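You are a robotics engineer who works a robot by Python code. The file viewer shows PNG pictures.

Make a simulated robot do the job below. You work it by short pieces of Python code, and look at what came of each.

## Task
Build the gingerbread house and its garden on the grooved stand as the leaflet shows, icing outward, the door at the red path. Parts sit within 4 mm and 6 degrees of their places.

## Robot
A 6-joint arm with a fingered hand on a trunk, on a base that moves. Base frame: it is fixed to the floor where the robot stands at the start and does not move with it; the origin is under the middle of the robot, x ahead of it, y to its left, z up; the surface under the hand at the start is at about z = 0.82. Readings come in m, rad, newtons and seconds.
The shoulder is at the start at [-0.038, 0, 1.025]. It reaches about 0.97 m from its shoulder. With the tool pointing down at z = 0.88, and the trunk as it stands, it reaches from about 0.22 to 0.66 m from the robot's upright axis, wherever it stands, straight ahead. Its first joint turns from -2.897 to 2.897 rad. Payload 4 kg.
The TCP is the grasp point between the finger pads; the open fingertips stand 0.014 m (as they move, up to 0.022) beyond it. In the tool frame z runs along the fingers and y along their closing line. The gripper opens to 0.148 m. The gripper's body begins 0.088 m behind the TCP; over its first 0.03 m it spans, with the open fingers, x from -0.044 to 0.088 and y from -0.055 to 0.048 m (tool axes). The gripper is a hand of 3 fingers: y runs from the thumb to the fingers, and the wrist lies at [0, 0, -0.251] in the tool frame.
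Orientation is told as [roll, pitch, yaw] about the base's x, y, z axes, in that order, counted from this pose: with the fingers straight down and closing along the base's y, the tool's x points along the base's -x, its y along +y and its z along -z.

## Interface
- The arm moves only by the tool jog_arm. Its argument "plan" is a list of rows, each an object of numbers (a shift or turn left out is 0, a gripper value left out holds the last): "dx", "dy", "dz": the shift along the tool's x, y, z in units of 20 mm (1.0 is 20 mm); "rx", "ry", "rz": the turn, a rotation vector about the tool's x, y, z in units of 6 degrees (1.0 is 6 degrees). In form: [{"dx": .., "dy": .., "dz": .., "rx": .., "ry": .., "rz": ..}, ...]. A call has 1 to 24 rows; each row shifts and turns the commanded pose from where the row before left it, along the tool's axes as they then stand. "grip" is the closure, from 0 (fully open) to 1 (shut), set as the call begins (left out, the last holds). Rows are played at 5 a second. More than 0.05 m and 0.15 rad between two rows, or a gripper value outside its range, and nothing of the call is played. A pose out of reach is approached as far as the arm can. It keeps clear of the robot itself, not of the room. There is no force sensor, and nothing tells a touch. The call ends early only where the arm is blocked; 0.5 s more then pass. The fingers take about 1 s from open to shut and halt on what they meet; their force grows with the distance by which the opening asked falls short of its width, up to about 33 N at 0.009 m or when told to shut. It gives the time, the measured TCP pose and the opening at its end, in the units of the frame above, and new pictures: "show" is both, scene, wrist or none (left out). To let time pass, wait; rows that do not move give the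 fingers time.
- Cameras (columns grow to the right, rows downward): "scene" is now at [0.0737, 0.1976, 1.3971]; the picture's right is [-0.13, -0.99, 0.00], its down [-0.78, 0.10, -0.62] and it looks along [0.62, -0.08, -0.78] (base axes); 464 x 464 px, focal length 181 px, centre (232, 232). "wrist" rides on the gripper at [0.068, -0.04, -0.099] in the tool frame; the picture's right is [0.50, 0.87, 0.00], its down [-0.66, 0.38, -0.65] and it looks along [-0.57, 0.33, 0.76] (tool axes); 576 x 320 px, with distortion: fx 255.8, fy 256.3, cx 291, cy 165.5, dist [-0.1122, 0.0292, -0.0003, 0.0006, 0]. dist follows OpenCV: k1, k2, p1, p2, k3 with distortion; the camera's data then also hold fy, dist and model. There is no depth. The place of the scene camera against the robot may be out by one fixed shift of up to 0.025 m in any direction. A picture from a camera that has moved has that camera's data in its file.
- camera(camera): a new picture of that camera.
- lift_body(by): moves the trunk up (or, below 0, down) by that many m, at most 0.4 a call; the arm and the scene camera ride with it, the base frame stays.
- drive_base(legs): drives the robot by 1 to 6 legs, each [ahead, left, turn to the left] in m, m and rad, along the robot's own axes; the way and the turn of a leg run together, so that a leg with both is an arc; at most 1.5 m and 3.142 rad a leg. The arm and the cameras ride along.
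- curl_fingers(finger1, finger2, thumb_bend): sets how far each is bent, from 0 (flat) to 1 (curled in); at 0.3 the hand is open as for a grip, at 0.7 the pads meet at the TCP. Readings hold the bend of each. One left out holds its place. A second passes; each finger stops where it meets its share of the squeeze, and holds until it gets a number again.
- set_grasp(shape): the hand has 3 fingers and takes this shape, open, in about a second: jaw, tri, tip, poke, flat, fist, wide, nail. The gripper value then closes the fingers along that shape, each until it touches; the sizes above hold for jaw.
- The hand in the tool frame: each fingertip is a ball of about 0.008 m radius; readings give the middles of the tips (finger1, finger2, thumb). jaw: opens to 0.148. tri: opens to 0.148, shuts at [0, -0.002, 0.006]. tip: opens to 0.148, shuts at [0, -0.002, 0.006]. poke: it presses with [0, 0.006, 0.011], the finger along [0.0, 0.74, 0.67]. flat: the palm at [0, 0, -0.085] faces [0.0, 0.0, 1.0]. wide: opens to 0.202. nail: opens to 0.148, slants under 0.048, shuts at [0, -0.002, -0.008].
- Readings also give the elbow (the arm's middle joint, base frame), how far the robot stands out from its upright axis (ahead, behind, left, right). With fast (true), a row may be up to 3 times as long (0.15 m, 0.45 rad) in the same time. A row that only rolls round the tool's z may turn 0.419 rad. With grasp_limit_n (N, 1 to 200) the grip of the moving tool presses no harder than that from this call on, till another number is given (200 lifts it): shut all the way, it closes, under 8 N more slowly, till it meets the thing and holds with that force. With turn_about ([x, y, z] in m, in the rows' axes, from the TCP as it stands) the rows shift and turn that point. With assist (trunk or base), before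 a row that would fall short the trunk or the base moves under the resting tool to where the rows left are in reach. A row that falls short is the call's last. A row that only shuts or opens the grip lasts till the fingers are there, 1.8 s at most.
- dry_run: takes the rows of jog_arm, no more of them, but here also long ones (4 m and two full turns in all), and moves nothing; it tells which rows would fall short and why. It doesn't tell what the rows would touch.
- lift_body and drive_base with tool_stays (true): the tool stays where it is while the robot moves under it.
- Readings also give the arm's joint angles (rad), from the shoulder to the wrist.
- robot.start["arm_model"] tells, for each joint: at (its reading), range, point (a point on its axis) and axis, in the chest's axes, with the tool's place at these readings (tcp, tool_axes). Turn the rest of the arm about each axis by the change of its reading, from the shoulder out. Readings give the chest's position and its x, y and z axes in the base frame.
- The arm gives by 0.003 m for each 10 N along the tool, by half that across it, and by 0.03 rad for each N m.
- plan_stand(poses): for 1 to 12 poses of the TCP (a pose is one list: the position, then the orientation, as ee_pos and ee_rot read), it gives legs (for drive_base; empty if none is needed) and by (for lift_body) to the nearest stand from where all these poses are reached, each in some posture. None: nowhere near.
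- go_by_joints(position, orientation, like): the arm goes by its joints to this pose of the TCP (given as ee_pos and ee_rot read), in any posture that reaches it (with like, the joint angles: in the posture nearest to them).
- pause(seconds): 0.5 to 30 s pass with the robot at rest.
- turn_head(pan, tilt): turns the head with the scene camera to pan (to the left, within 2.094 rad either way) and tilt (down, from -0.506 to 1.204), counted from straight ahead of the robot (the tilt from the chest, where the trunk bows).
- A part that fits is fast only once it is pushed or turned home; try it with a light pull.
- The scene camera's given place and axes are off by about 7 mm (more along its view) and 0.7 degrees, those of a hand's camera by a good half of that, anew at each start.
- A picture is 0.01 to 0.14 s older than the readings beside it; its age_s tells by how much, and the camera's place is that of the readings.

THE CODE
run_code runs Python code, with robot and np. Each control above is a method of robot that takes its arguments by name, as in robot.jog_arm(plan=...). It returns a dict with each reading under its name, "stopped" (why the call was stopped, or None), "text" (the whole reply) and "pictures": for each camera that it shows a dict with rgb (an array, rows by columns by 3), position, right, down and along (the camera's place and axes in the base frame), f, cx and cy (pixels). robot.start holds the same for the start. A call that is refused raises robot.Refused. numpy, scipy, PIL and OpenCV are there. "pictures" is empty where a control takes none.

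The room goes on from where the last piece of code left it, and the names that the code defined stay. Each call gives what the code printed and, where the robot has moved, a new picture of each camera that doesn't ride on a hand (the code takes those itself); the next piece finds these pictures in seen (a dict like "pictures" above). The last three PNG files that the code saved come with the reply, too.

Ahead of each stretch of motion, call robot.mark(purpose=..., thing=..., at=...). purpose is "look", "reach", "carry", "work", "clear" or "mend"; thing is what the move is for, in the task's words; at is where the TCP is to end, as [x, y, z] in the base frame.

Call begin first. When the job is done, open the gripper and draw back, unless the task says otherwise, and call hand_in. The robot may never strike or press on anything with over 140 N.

Request:
begin()

```text
The code runs in /workdir/runs/start0.
t: 0.0
ee_pos: [0.3441, 0.0238, 1.1374]
ee_rot: [-0.001, -0.002, 0.0]
gripper_width: 0.148
shape: jaw
bend: [0.3, 0.3, 0.3]
fingertips: [[0.0702, 0.0405, 0.0061], [-0.0712, 0.041, 0.0062], [0.0, -0.0823, 0.0069]]
joint angles: [-0.077, -0.194, 0.0, 1.717, -0.014, 1.429, -1.494]
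elbow: [-0.0018, -0.0052, 1.3996]
trunk travel left (down, up): [-0.175, 0.142]
robot x, y, heading: [0.0007, 0.0003, 0.003]
stands out: [0.427, 0.313, 0.344, 0.26]
chest position: [-0.0663, -0.0001, 1.0297]
chest axes: [[0.9823, 0.0, -0.1875], [0.0, 1.0, 0.0], [0.1875, 0.0, 0.9823]]
head pan, tilt: [-0.129, 0.899]
at 0 s; pictures: scene
```

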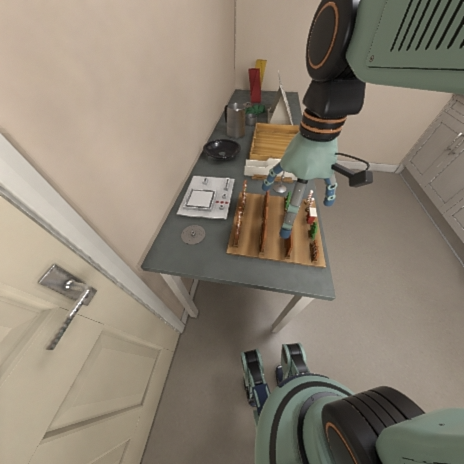

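```python
import numpy as np, cv2
from PIL import Image
print(robot.start.keys())
print(robot.start['arm_model'])
r=robot.camera(camera='wrist')
print(r['text'])
w=r['pictures']['wrist']
print({k:v for k,v in w.items() if k!='rgb'})
Image.fromarray(w['rgb']).resize((1728,960),Image.LANCZOS).save('w0.png')
r=robot.camera(camera='scene')
s=r['pictures']['scene']
print({k:v for k,v in s.items() if k!='rgb'})
Image.fromarray(s['rgb'][40:320,120:400]).resize((1120,1120),Image.LANCZOS).save('s0.png')
```

```text
dict_keys(['stopped', 'text', 't', 'ee_pos', 'ee_rot', 'gripper_width', 'shape', 'bend', 'fingertips', 'joint angles', 'elbow', 'trunk travel left (down, up)', 'robot x, y, heading', 'stands out', 'chest position', 'chest axes', 'head pan, tilt', 'pictures', 'arm_model'])
{'at': [-0.07697, -0.19303, 0.0, 1.71775, -0.01449, 1.42873, -1.4933], 'range': [[-2.86234, 2.86234], [-1.46608, 2.05949], [0.0, 0.0], [0.03491, 2.56563], [-2.86234, 2.86234], [-2.00713, 2.00713], [-3.00197, 3.00197]], 'point': [[0.03, 0.0, -0.1675], [0.03, 0.0, 0.0], [0.0085, -0.0017, 0.1102], [-0.0044, -0.0027, 0.3747], [0.104, 0.0057, 0.4178], [0.3381, 0.0237, 0.4286], [0.3512, 0.0237, 0.3599]], 'axis': [[0.0, 0.0, -1.0], [-0.0768, 0.997, 0.0], [0.0, 0.0, 0.0], [-0.0768, 0.997, 0.0], [0.996, 0.0767, 0.046], [-0.0761, 0.997, -0.0145], [0.1875, 0.0001, -0.9823]], 'slides': [False, False, False, False, False, False, False], 'tcp': [0.3851, 0.0237, 0.1824], 'tool_axes': [[-0.9823, -0.0001, -0.1875], [-0.0001, 1.0, 0.0], [0.1875, 0.0001, -0.9823]]}
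taken
{'position': array([ 0.2764, -0.0159,  1.2356]), 'right': array([-0.5002,  0.8659, -0.0012]), 'down': array([0.655 , 0.3792, 0.6536]), 'along': array([ 0.5663,  0.3262, -0.7569]), 'f': 255.8, 'cx': 291.0, 'cy': 165.5, 'fy': 256.3, 'dist': array([-0.1122,  0.0292, -0.0003,  0.0006,  0.    ]), 'model': 'radial', 'age_s': 0.033}
{'position': array([0.0737, 0.1976, 1.3971]), 'right': array([-0.1289, -0.9917,  0.    ]), 'down': array([-0.7764,  0.1009, -0.6221]), 'along': array([ 0.6169, -0.0802, -0.7829]), 'f': 181.1, 'cx': 232.0, 'cy': 232.0, 'age_s': 0.048}
at 0 s; pictures: w0.png, s0.png
```

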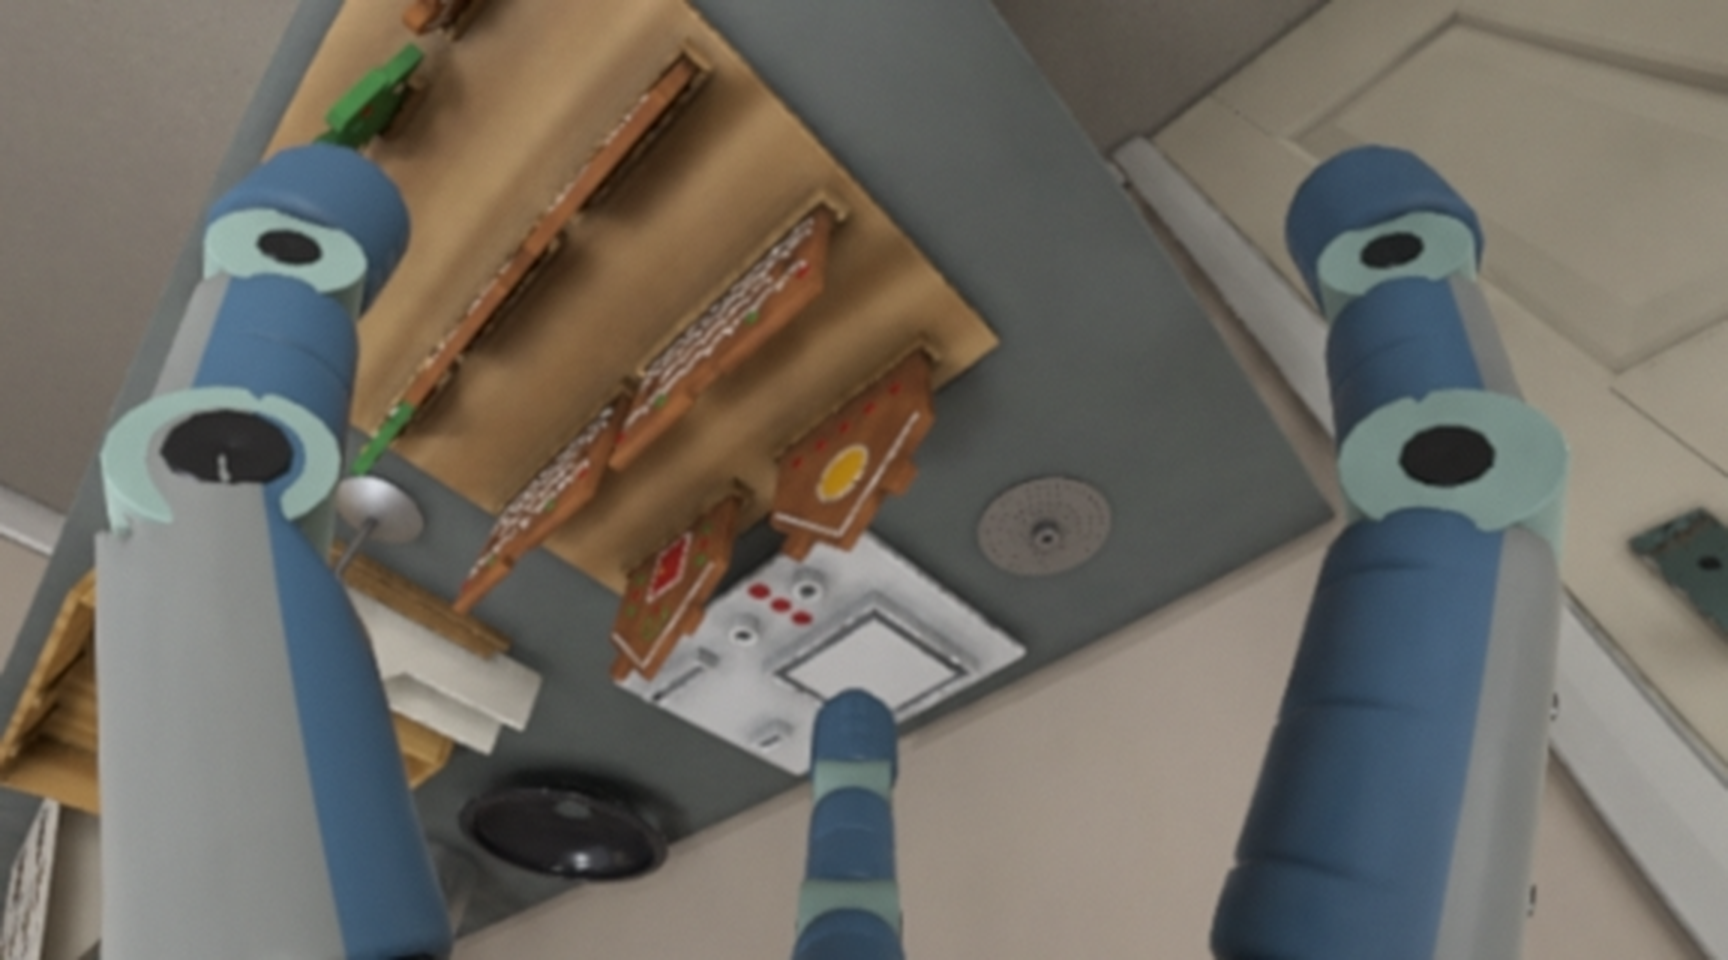

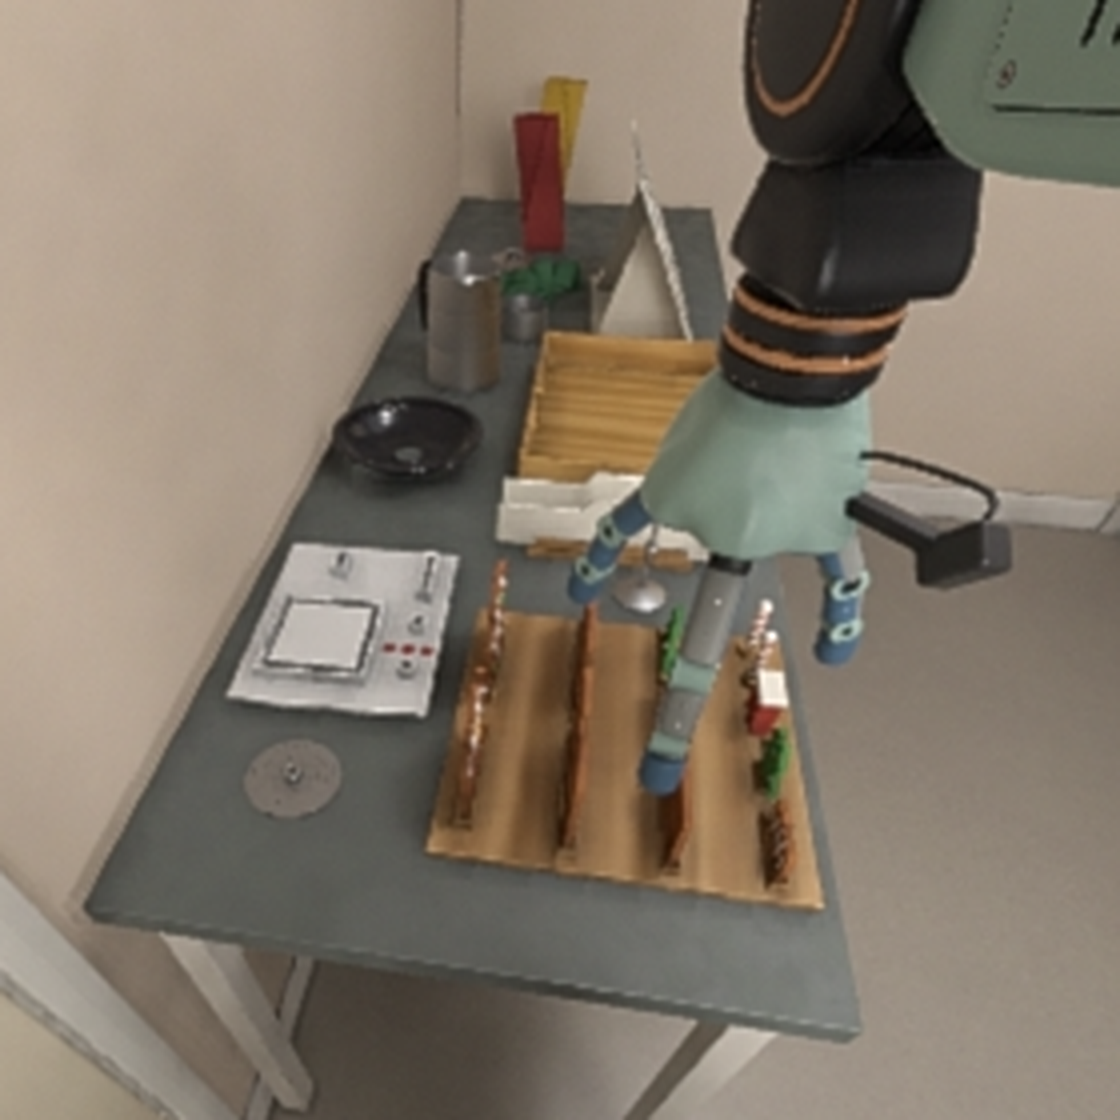

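```python
def ray(p,u,v):
    if 'dist' in p and p.get('dist') is not None:
        K=np.array([[p['f'],0,p['cx']],[0,p.get('fy',p['f']),p['cy']],[0,0,1.]])
        x,y=cv2.undistortPointsIter(np.array([[[u,v]]],float),K,np.array(p['dist']),None,None,(3,50,1e-9))[0,0]
    else:
        x=(u-p['cx'])/p['f']; y=(v-p['cy'])/p['f']
    d=np.array(p['right'])*x+np.array(p['down'])*y+np.array(p['along'])
    return np.array(p['position']),d/np.linalg.norm(d)
def onz(p,u,v,z):
    o,d=ray(p,u,v); return o+d*(z-o[2])/d[2]
def proj(p,X):
    X=np.atleast_2d(np.array(X,float))-np.array(p['position'])
    a=X@np.array(p['along']); x=X@np.array(p['right'])/a; y=X@np.array(p['down'])/a
    if 'dist' in p and p.get('dist') is not None:
        k1,k2,p1,p2,k3=p['dist']; r2=x*x+y*y; f=1+k1*r2+k2*r2*r2+k3*r2**3
        x,y=x*f+2*p1*x*y+p2*(r2+2*x*x), y*f+p1*(r2+2*y*y)+2*p2*x*y
    return np.stack([x*p['f']+p['cx'],y*p.get('fy',p['f'])+p['cy']],1)
def crop(p,x0,y0,x1,y1,k,name):
    Image.fromarray(p['rgb'][y0:y1,x0:x1]).resize(((x1-x0)*k,(y1-y0)*k),Image.BICUBIC).save(name)
S0=s;W0=w
def sp(x,y): return (x/4+120-0.375,y/4+40-0.375)
for n,(x,y) in dict(tNL=(88,908),tNR=(858,1028),tFL=(462,198),tFR=(710,210),rackNL=(428,850),rackNR=(822,905),rackFL=(482,610),standNL=(228,698),standNR=(424,714),standFL=(292,545),standFR=(458,555),tentL=(600,335),tentR=(692,338),card=(500,540)).items():
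    print(n,onz(S0,*sp(x,y),0.82).round(3))
crop(S0,230,50,320,190,8,'a.png')
crop(S0,165,165,335,275,8,'b.png')
crop(W0,0,160,300,320,5,'c.png')
```

```text
tNL [0.415 0.475 0.82 ]
tNR [ 0.227 -0.149  0.82 ]
tFL [ 2.498 -0.152  0.82 ]
tFR [ 2.307 -0.785  0.82 ]
rackNL [0.436 0.171 0.82 ]
rackNR [ 0.334 -0.169  0.82 ]
rackFL [0.772 0.066 0.82 ]
standNL [0.66  0.368 0.82 ]
standNR [0.608 0.156 0.82 ]
standFL [0.94  0.299 0.82 ]
standFR [0.888 0.08  0.82 ]
tentL [ 1.561 -0.291  0.82 ]
tentR [ 1.524 -0.463  0.82 ]
card [0.915 0.019 0.82 ]
at 0 s; pictures: a.png, b.png, c.png
```

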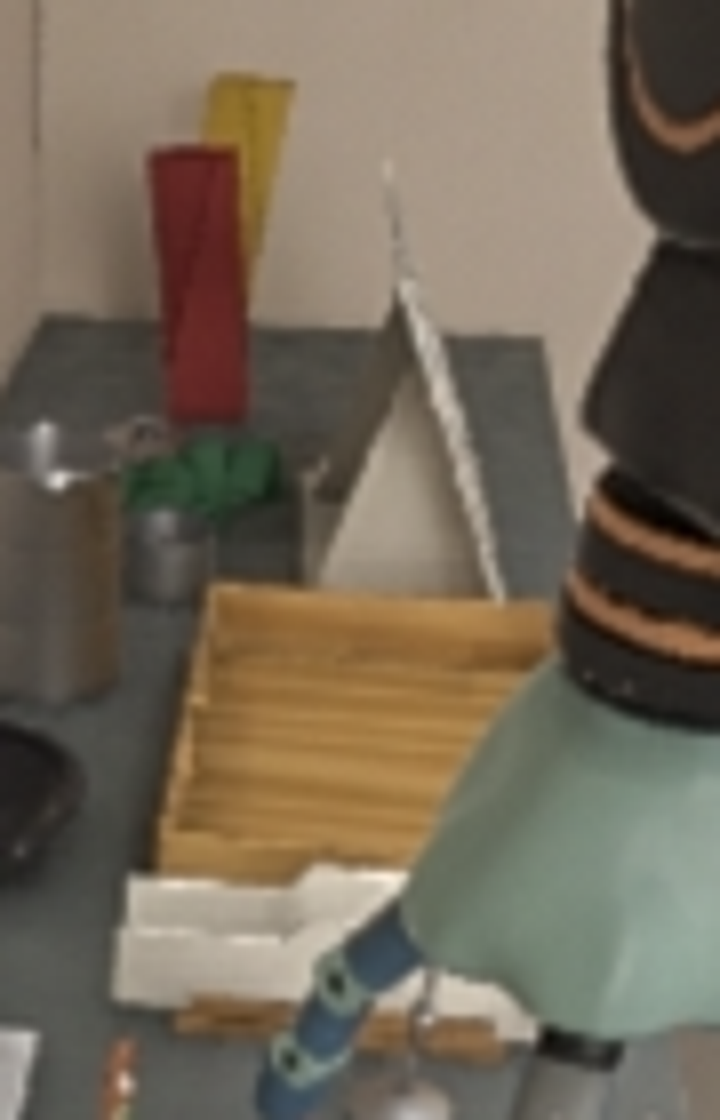

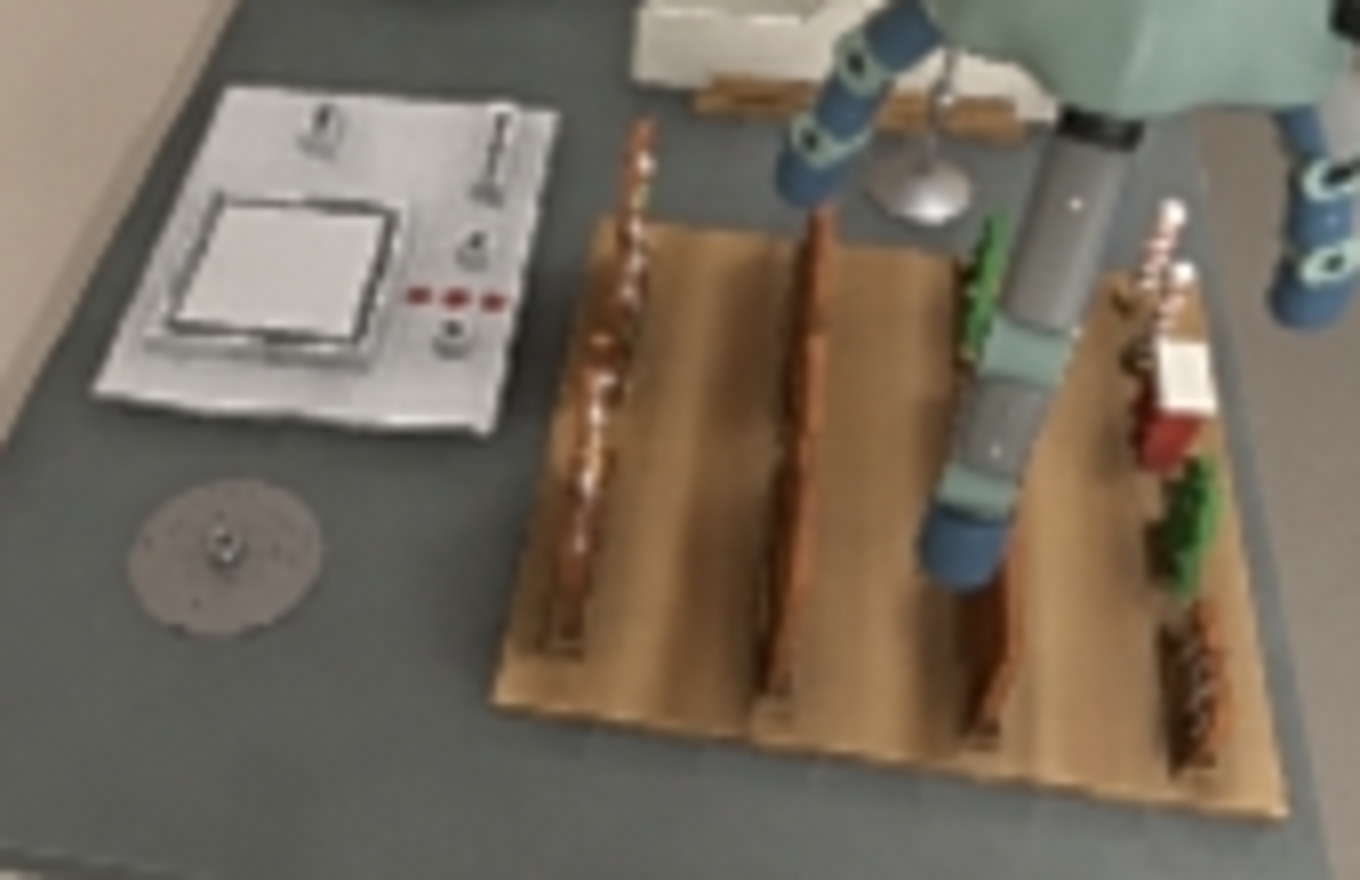

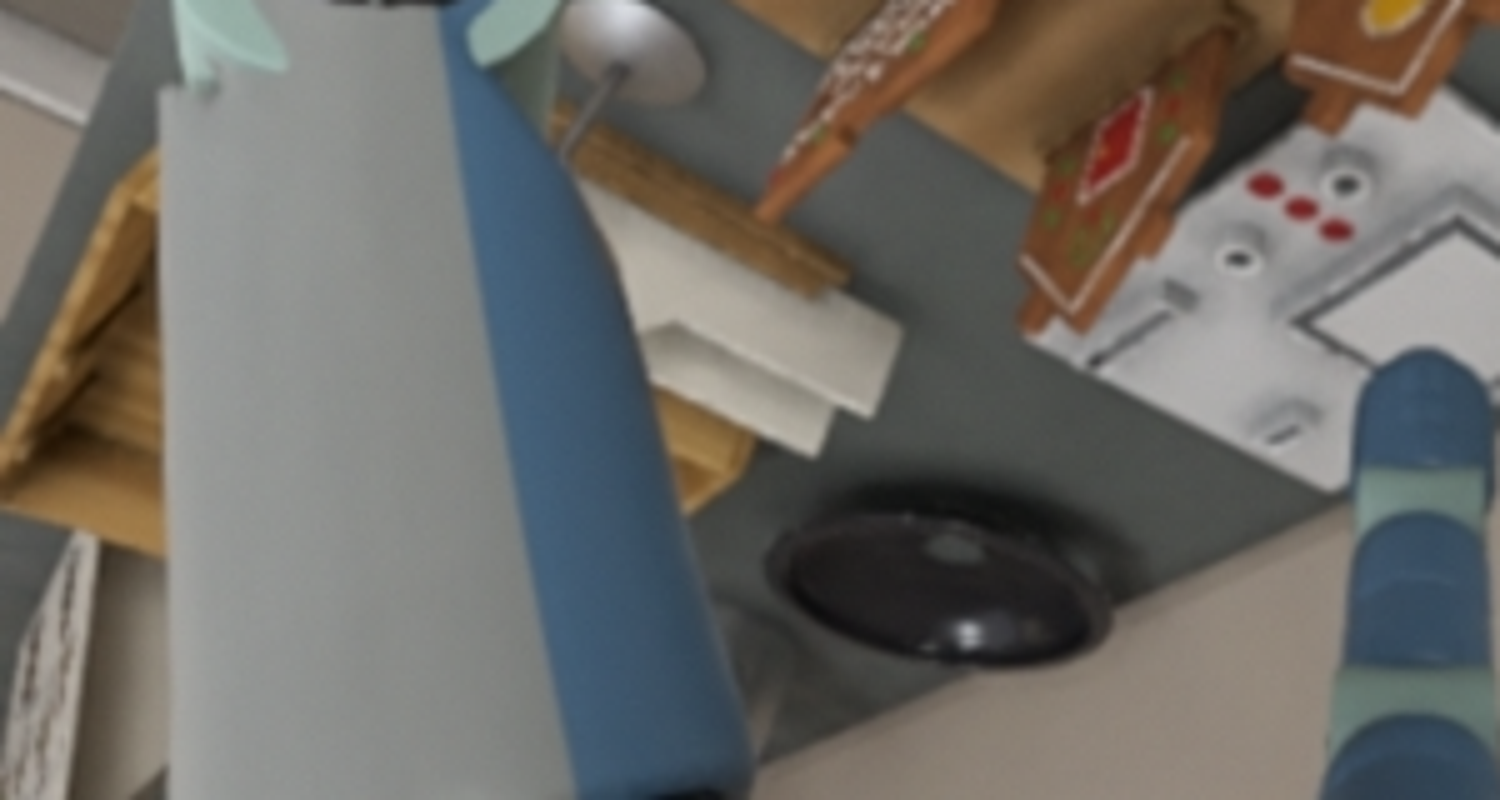

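```python
robot.mark(purpose='look',thing='the floor along the table',at=[0.344,0.024,1.137])
r=robot.turn_head(pan=-1.0,tilt=0.75)
print(r['text'])
S1=r['pictures']['scene']
Image.fromarray(S1['rgb']).resize((928,928),Image.BICUBIC).save('a.png')
```

```text
t: 1.6
ee_pos: [0.3441, 0.0239, 1.1374]
ee_rot: [-0.001, -0.002, 0.0]
gripper_width: 0.148
shape: jaw
bend: [0.3, 0.3, 0.3]
fingertips: [[0.0702, 0.0405, 0.0061], [-0.0712, 0.041, 0.0062], [0.0, -0.0823, 0.0069]]
joint angles: [-0.077, -0.194, 0.0, 1.717, -0.014, 1.429, -1.494]
elbow: [-0.0018, -0.0052, 1.3996]
trunk travel left (down, up): [-0.175, 0.142]
robot x, y, heading: [0.0007, 0.0003, 0.003]
stands out: [0.427, 0.313, 0.351, 0.26]
chest position: [-0.0663, -0.0001, 1.0297]
chest axes: [[0.9823, 0.0, -0.1875], [0.0, 1.0, 0.0], [0.1875, 0.0, 0.9823]]
head pan, tilt: [-1.0, 0.75]
at 2 s; pictures: scene, a.png
```

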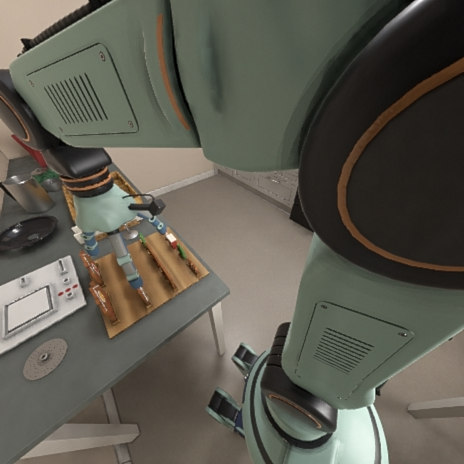

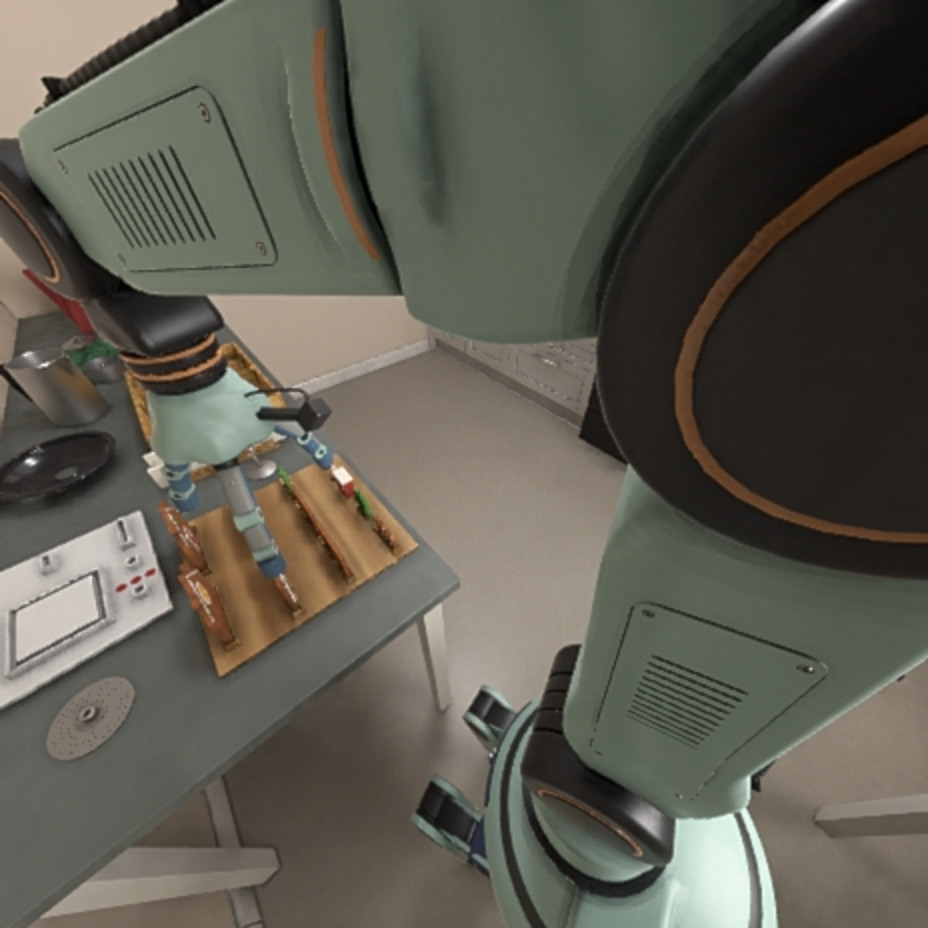

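```python
print({k:v for k,v in S1.items() if k!='rgb'})
for n,(x,y) in dict(leg2=(820,825),leg1=(445,710),legL=(277,865),corner=(432,347),black1=(580,437),black2=(628,465),wheel1=(465,720),wheel2=(415,815)).items():
    print(n,onz(S1,x/2,y/2,0).round(3))
print(onz(S1,463,408,0.3),onz(S1,463,408,0.4),onz(S1,463,408,0.5))
print('table corner',onz(S1,459/2,583/2,0.82))
for n,(x,y) in dict(corner=(398,175),cab=(463,232),leg=(273,333),legL=(195,317),door=(178,335)).items():
    print(n,onz(S0,x,y,0).round(3))
# floor map
def topview(p,x0,x1,y0,y1,z,res):
    xs=np.arange(x1,x0,-res); ys=np.arange(y1,y0,-res)
    X,Y=np.meshgrid(xs,ys,indexing='ij')
    P=np.stack([X.ravel(),Y.ravel(),np.full(X.size,z)],1)
    uv=proj(p,P); a=(P-p['position'])@p['along']; uv[a<0.02]=-100
    return cv2.remap(p['rgb'],uv[:,0].reshape(X.shape).astype('f4'),uv[:,1].reshape(X.shape).astype('f4'),cv2.INTER_CUBIC)
a=topview(S0,-1,3,-3,1,0,0.005); b=topview(S1,-1,3,-3,1,0,0.005)
im=np.hstack([a,b]).copy()
for i in range(0,800,100):
    cv2.line(im,(0,i),(1600,i),(255,255,0),1)
for i in range(0,1600,100):
    cv2.line(im,(i,0),(i,800),(255,255,0),1)
Image.fromarray(im).save('a.png')
```

```text
{'position': array([0.0363, 0.1199, 1.4124]), 'right': array([-0.8411, -0.5409,  0.    ]), 'down': array([-0.3686,  0.5732, -0.7318]), 'along': array([ 0.3958, -0.6155, -0.6815]), 'f': 181.1, 'cx': 232.0, 'cy': 232.0, 'age_s': 0.022}
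leg2 [-0.763 -0.457  0.   ]
leg1 [ 0.263 -0.117  0.   ]
legL [0.436 0.402 0.   ]
corner [ 1.906 -2.269  0.   ]
black1 [ 0.383 -1.753  0.   ]
black2 [ 0.065 -1.655  0.   ]
wheel1 [ 0.193 -0.13   0.   ]
wheel2 [0.191 0.133 0.   ]
[-0.79061675 -0.47786243  0.3       ] [-0.71628047 -0.42412615  0.4       ] [-0.6419442  -0.37038986  0.5       ]
table corner [ 0.22027145 -0.14979032  0.82      ]
corner [ 1.842 -2.232  0.   ]
cab [ 0.881 -2.203  0.   ]
leg [ 0.265 -0.11   0.   ]
legL [0.436 0.418 0.   ]
door [0.336 0.533 0.   ]
at 2 s; pictures: a.png
```

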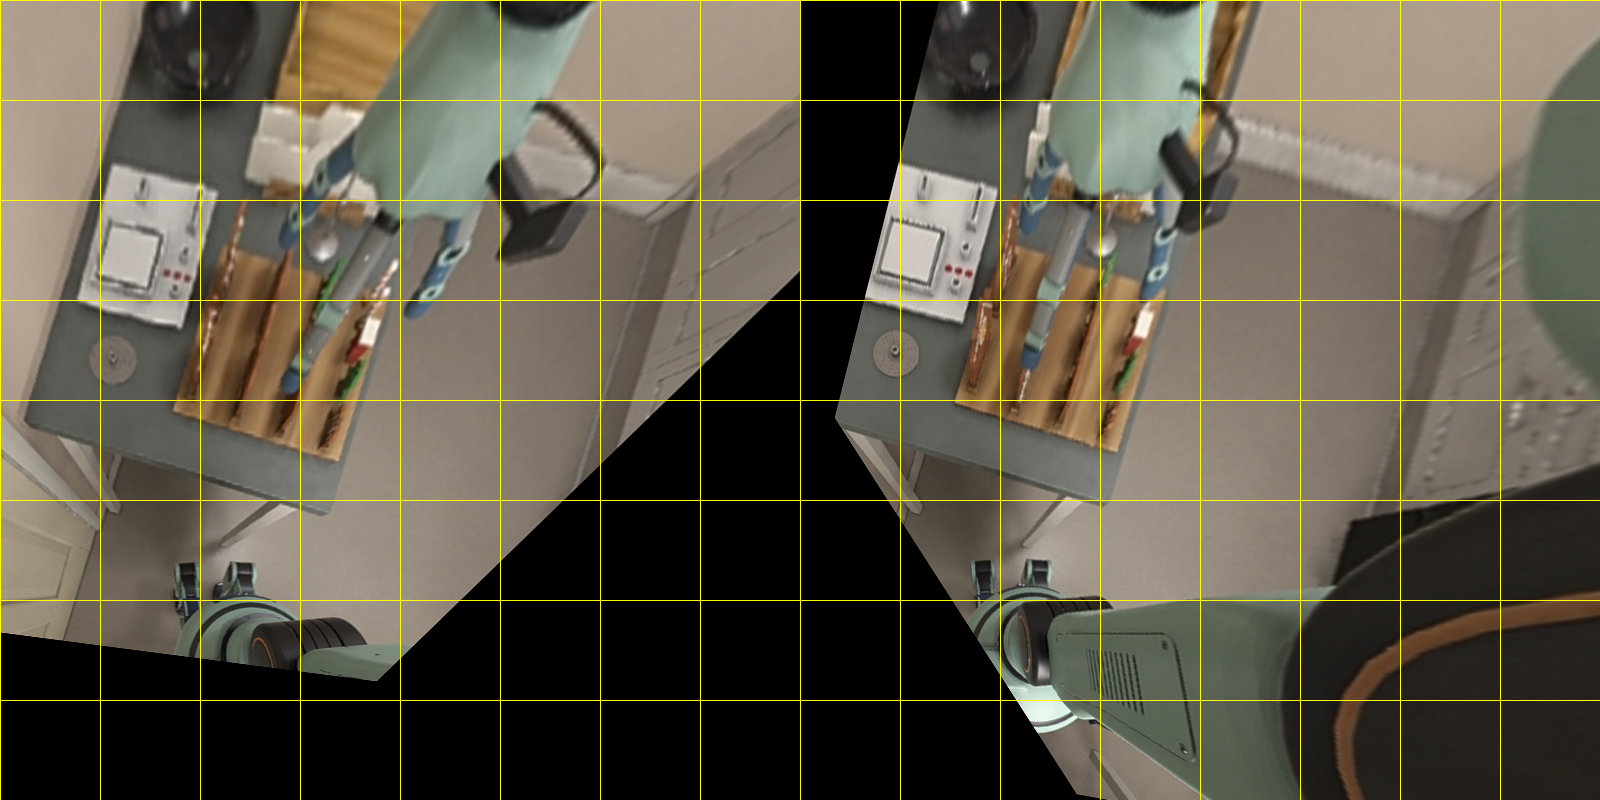

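```python
TO=np.array([0.224,-0.149]); TH=np.radians(-16.8)
U=np.array([np.cos(TH),np.sin(TH)]); N=np.array([-np.sin(TH),np.cos(TH)])
def T2B(u,n,z=None):
    p=TO+u*U+n*N
    return p if z is None else np.array([p[0],p[1],z])
def B2T(p):
    p=np.array(p,float); d=p[:2]-TO
    return np.array([d@U,d@N]+([p[2]] if len(p)>2 else []))
def R2(a): return np.array([[np.cos(a),-np.sin(a)],[np.sin(a),np.cos(a)]])
def leg_to(p0,p1):
    th=p1[2]-p0[2]; d=R2(-p0[2]-th/2)@(np.array(p1[:2])-np.array(p0[:2]))/np.sinc(th/2/np.pi)
    return [float(d[0]),float(d[1]),float(th)]
def leg_path(p0,leg,n=8):
    out=[]
    for s_ in np.linspace(0,1,n+1)[1:]:
        th=leg[2]*s_; d=R2(p0[2]+th/2)@np.array(leg[:2])*s_*np.sinc(th/2/np.pi)
        out.append([p0[0]+d[0],p0[1]+d[1],p0[2]+th])
    return out
P0=[0.0007,0.0003,0.003]; P1=[-0.05,-0.42,0.12]; P2=[*T2B(0.72,-0.52),np.radians(43.2)]
L1=leg_to(P0,P1); L2=leg_to(P1,P2); print(L1,L2,P2)
for q in leg_path(P0,L1)+leg_path(P1,L2):
    t=B2T(q[:2]); print(np.round(q,2),t.round(2), round(float(np.hypot(min(t[0],0),min(t[1],0))),3))
# tent apex along the rays
for px in [(280,85.5),(278.5,70)]:
    for z in [1.0,1.05,1.1,1.15]:
        print(px,B2T(onz(S0,*px,z)).round(3))
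```

```text
[-0.07647992381621829, -0.4166269187436083, 0.11699999999999999] [0.5618803456607049, -0.7506106960182195, 0.6339822368615504] [np.float64(0.7629735038119632), np.float64(-0.8549090325166946), np.float64(0.7539822368615504)]
[-0.01 -0.05  0.02] [-0.25  0.03] 0.25
[-0.02 -0.1   0.03] [-0.24 -0.03] 0.245
[-0.02 -0.16  0.05] [-0.24 -0.08] 0.248
[-0.03 -0.21  0.06] [-0.23 -0.13] 0.262
[-0.04 -0.26  0.08] [-0.22 -0.18] 0.284
[-0.04 -0.31  0.09] [-0.21 -0.24] 0.313
[-0.05 -0.37  0.11] [-0.2  -0.29] 0.347
[-0.05 -0.42  0.12] [-0.18 -0.34] 0.385
[ 0.03 -0.5   0.2 ] [-0.08 -0.39] 0.4
[ 0.12 -0.58  0.28] [ 0.03 -0.44] 0.437
[ 0.22 -0.64  0.36] [ 0.14 -0.47] 0.474
[ 0.32 -0.7   0.44] [ 0.25 -0.5 ] 0.502
[ 0.43 -0.75  0.52] [ 0.37 -0.52] 0.52
[ 0.54 -0.8   0.6 ] [ 0.49 -0.53] 0.529
[ 0.65 -0.83  0.67] [ 0.6  -0.53] 0.529
[ 0.76 -0.85  0.75] [ 0.72 -0.52] 0.52
(280, 85.5) [1.576 0.208 1.   ]
(280, 85.5) [1.347 0.218 1.05 ]
(280, 85.5) [1.118 0.228 1.1  ]
(280, 85.5) [0.889 0.238 1.15 ]
(278.5, 70) [2.118 0.223 1.   ]
(278.5, 70) [1.82  0.231 1.05 ]
(278.5, 70) [1.523 0.239 1.1  ]
(278.5, 70) [1.226 0.247 1.15 ]
at 2 s; pictures: none, as the robot has not moved
```

```python
P1=[-0.08,-0.42,0.12]; P2=[*T2B(0.55,-0.52),np.radians(33)]; P3=[*T2B(1.18,-0.38),np.radians(43.2)]
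legs=[leg_to(P0,P1),leg_to(P1,P2),leg_to(P2,P3)]
print(legs,P3)
robot.mark(purpose='look',thing='the leaflet',at=[float(P3[0]+0.344*np.cos(P3[2])),float(P3[1]+0.344*np.sin(P3[2])),1.137])
robot.turn_head(pan=0.1,tilt=0.8)
r=robot.drive_base(legs=legs)
print(r['text'])
S2=r['pictures']['scene']
Image.fromarray(S2['rgb']).resize((1392,1392),Image.BICUBIC).save('a.png')
W2=robot.camera(camera='wrist')['pictures']['wrist']
Image.fromarray(W2['rgb'][::-1,::-1]).resize((1728,960),Image.BICUBIC).save('b.png')
```

```text
[[-0.10644029366784429, -0.4147820294668795, 0.11699999999999999], [0.5123369181117695, -0.5997913745458179, 0.4559586531581288], [0.477424466411673, -0.4355084550146784, 0.17802358370342164]] [np.float64(1.24380492424894), np.float64(-0.853838929456662), np.float64(0.7539822368615504)]
t: 17.0
ee_pos: [1.4739, -0.5979, 1.1379]
ee_rot: [-0.001, 0.0, 0.755]
gripper_width: 0.148
shape: jaw
bend: [0.3, 0.3, 0.3]
fingertips: [[0.0702, 0.0405, 0.0061], [-0.0712, 0.041, 0.0062], [0.0, -0.0823, 0.0069]]
joint angles: [-0.077, -0.194, 0.0, 1.717, -0.014, 1.429, -1.494]
elbow: [1.2377, -0.8571, 1.3983]
trunk travel left (down, up): [-0.175, 0.142]
robot x, y, heading: [1.2395, -0.8511, 0.758]
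stands out: [0.428, 0.313, 0.331, 0.26]
chest position: [1.1905, -0.8979, 1.0313]
chest axes: [[0.7156, 0.6729, -0.1875], [-0.685, 0.7285, 0.0002], [0.1368, 0.1283, 0.9823]]
head pan, tilt: [0.099, 0.799]
at 17 s; pictures: scene, a.png, b.png
```

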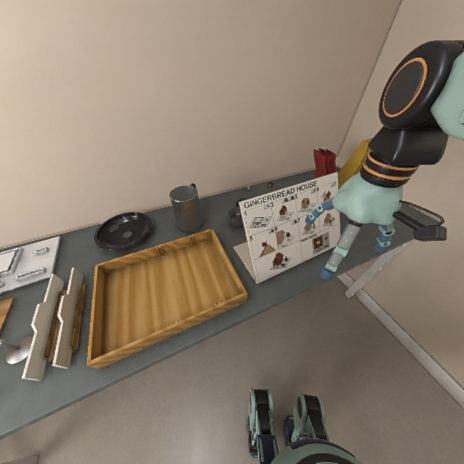

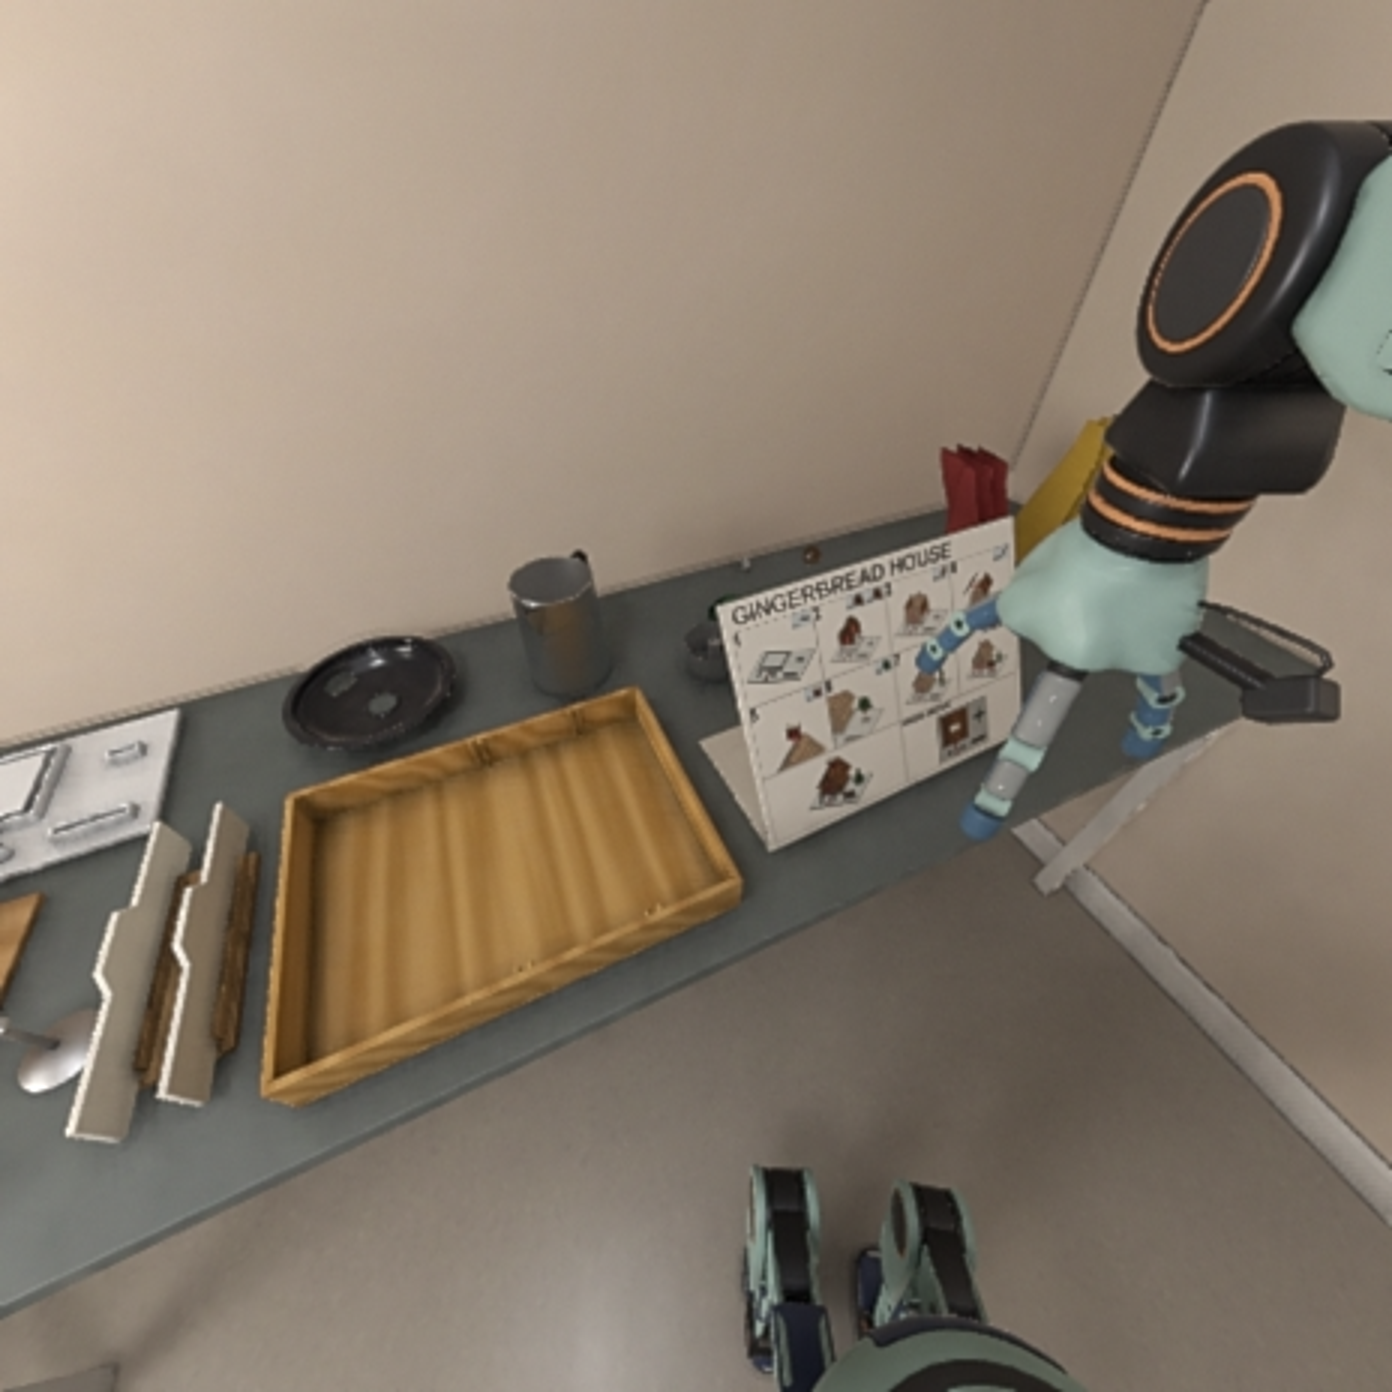

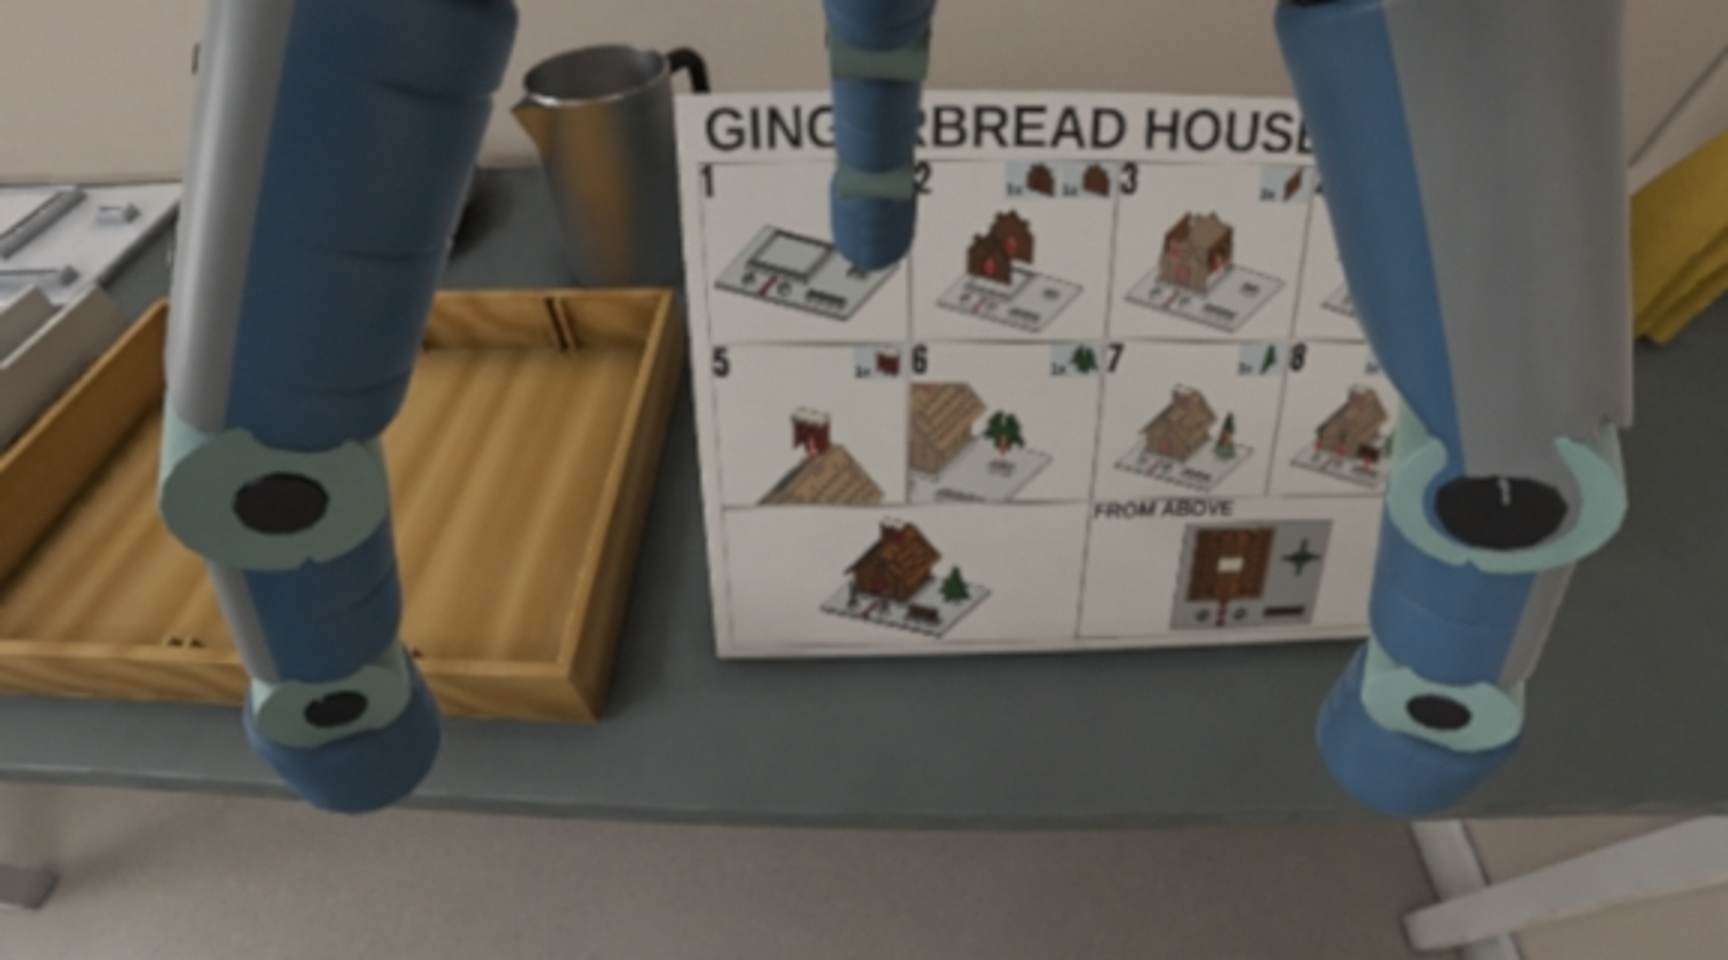

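```python
def avg(cam,n=6):
    ps=[robot.camera(camera=cam)['pictures'][cam] for _ in range(n)]
    p=dict(ps[-1]); p['rgb']=np.mean([q['rgb'].astype(float) for q in ps],0).round().astype('uint8'); return p
W2=avg('wrist'); S2=avg('scene')
def wf(x,y,k=3): return (575-((x+.5)/k-.5),319-((y+.5)/k-.5))
print(B2T(W2['position']))
BL=onz(W2,*wf(718,657),0.82); BR=onz(W2,*wf(1365,637),0.82); print(B2T(BL),B2T(BR))
print(B2T(onz(S2,770/3,851/3,0.82)))
def tri(obs):
    A=np.zeros((3,3)); b=np.zeros(3)
    for p,u,v in obs:
        o,d=ray(p,u,v); M=np.eye(3)-np.outer(d,d); A+=M; b+=M@o
    X=np.linalg.solve(A,b)
    return X,[ (proj(p,X)[0]-[u,v]).round(1).tolist() for p,u,v in obs]
X,e=tri([(W2,*wf(676,95)),(S2,716/3,605/3),(S0,280,85.5)]); print(B2T(X),e)
X,e=tri([(S2,1013/3,517/3),(S0,278.5,70)]); print(B2T(X),e)
for x,y in [(0,770),(800,818),(1700,808)]: print(B2T(onz(W2,*wf(x,y),0.82)))
im=W2['rgb'][::-1,::-1][25:225,220:470]
Image.fromarray(im).resize((1500,1200),Image.LANCZOS).save('a.png')
crop(S2,232,165,347,290,10,'b.png')
```

```text
[ 1.32778882 -0.14710534  1.2356    ]
[1.24763171 0.05931348 0.82      ] [1.64804402 0.06696359 0.82      ]
[1.23395126 0.05363419 0.82      ]
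[1.23845473 0.22184146 1.0721539 ] [[1.7, -4.7], [0.4, -2.8], [0.1, 0.3]]
[1.66698826 0.23255009 1.0706541 ] [[0.2, -1.6], [0.2, 0.9]]
[ 0.83571646 -0.02240119  0.82      ]
[ 1.30000759 -0.03254003  0.82      ]
[ 1.80099559 -0.04328623  0.82      ]
at 17 s; pictures: a.png, b.png
```

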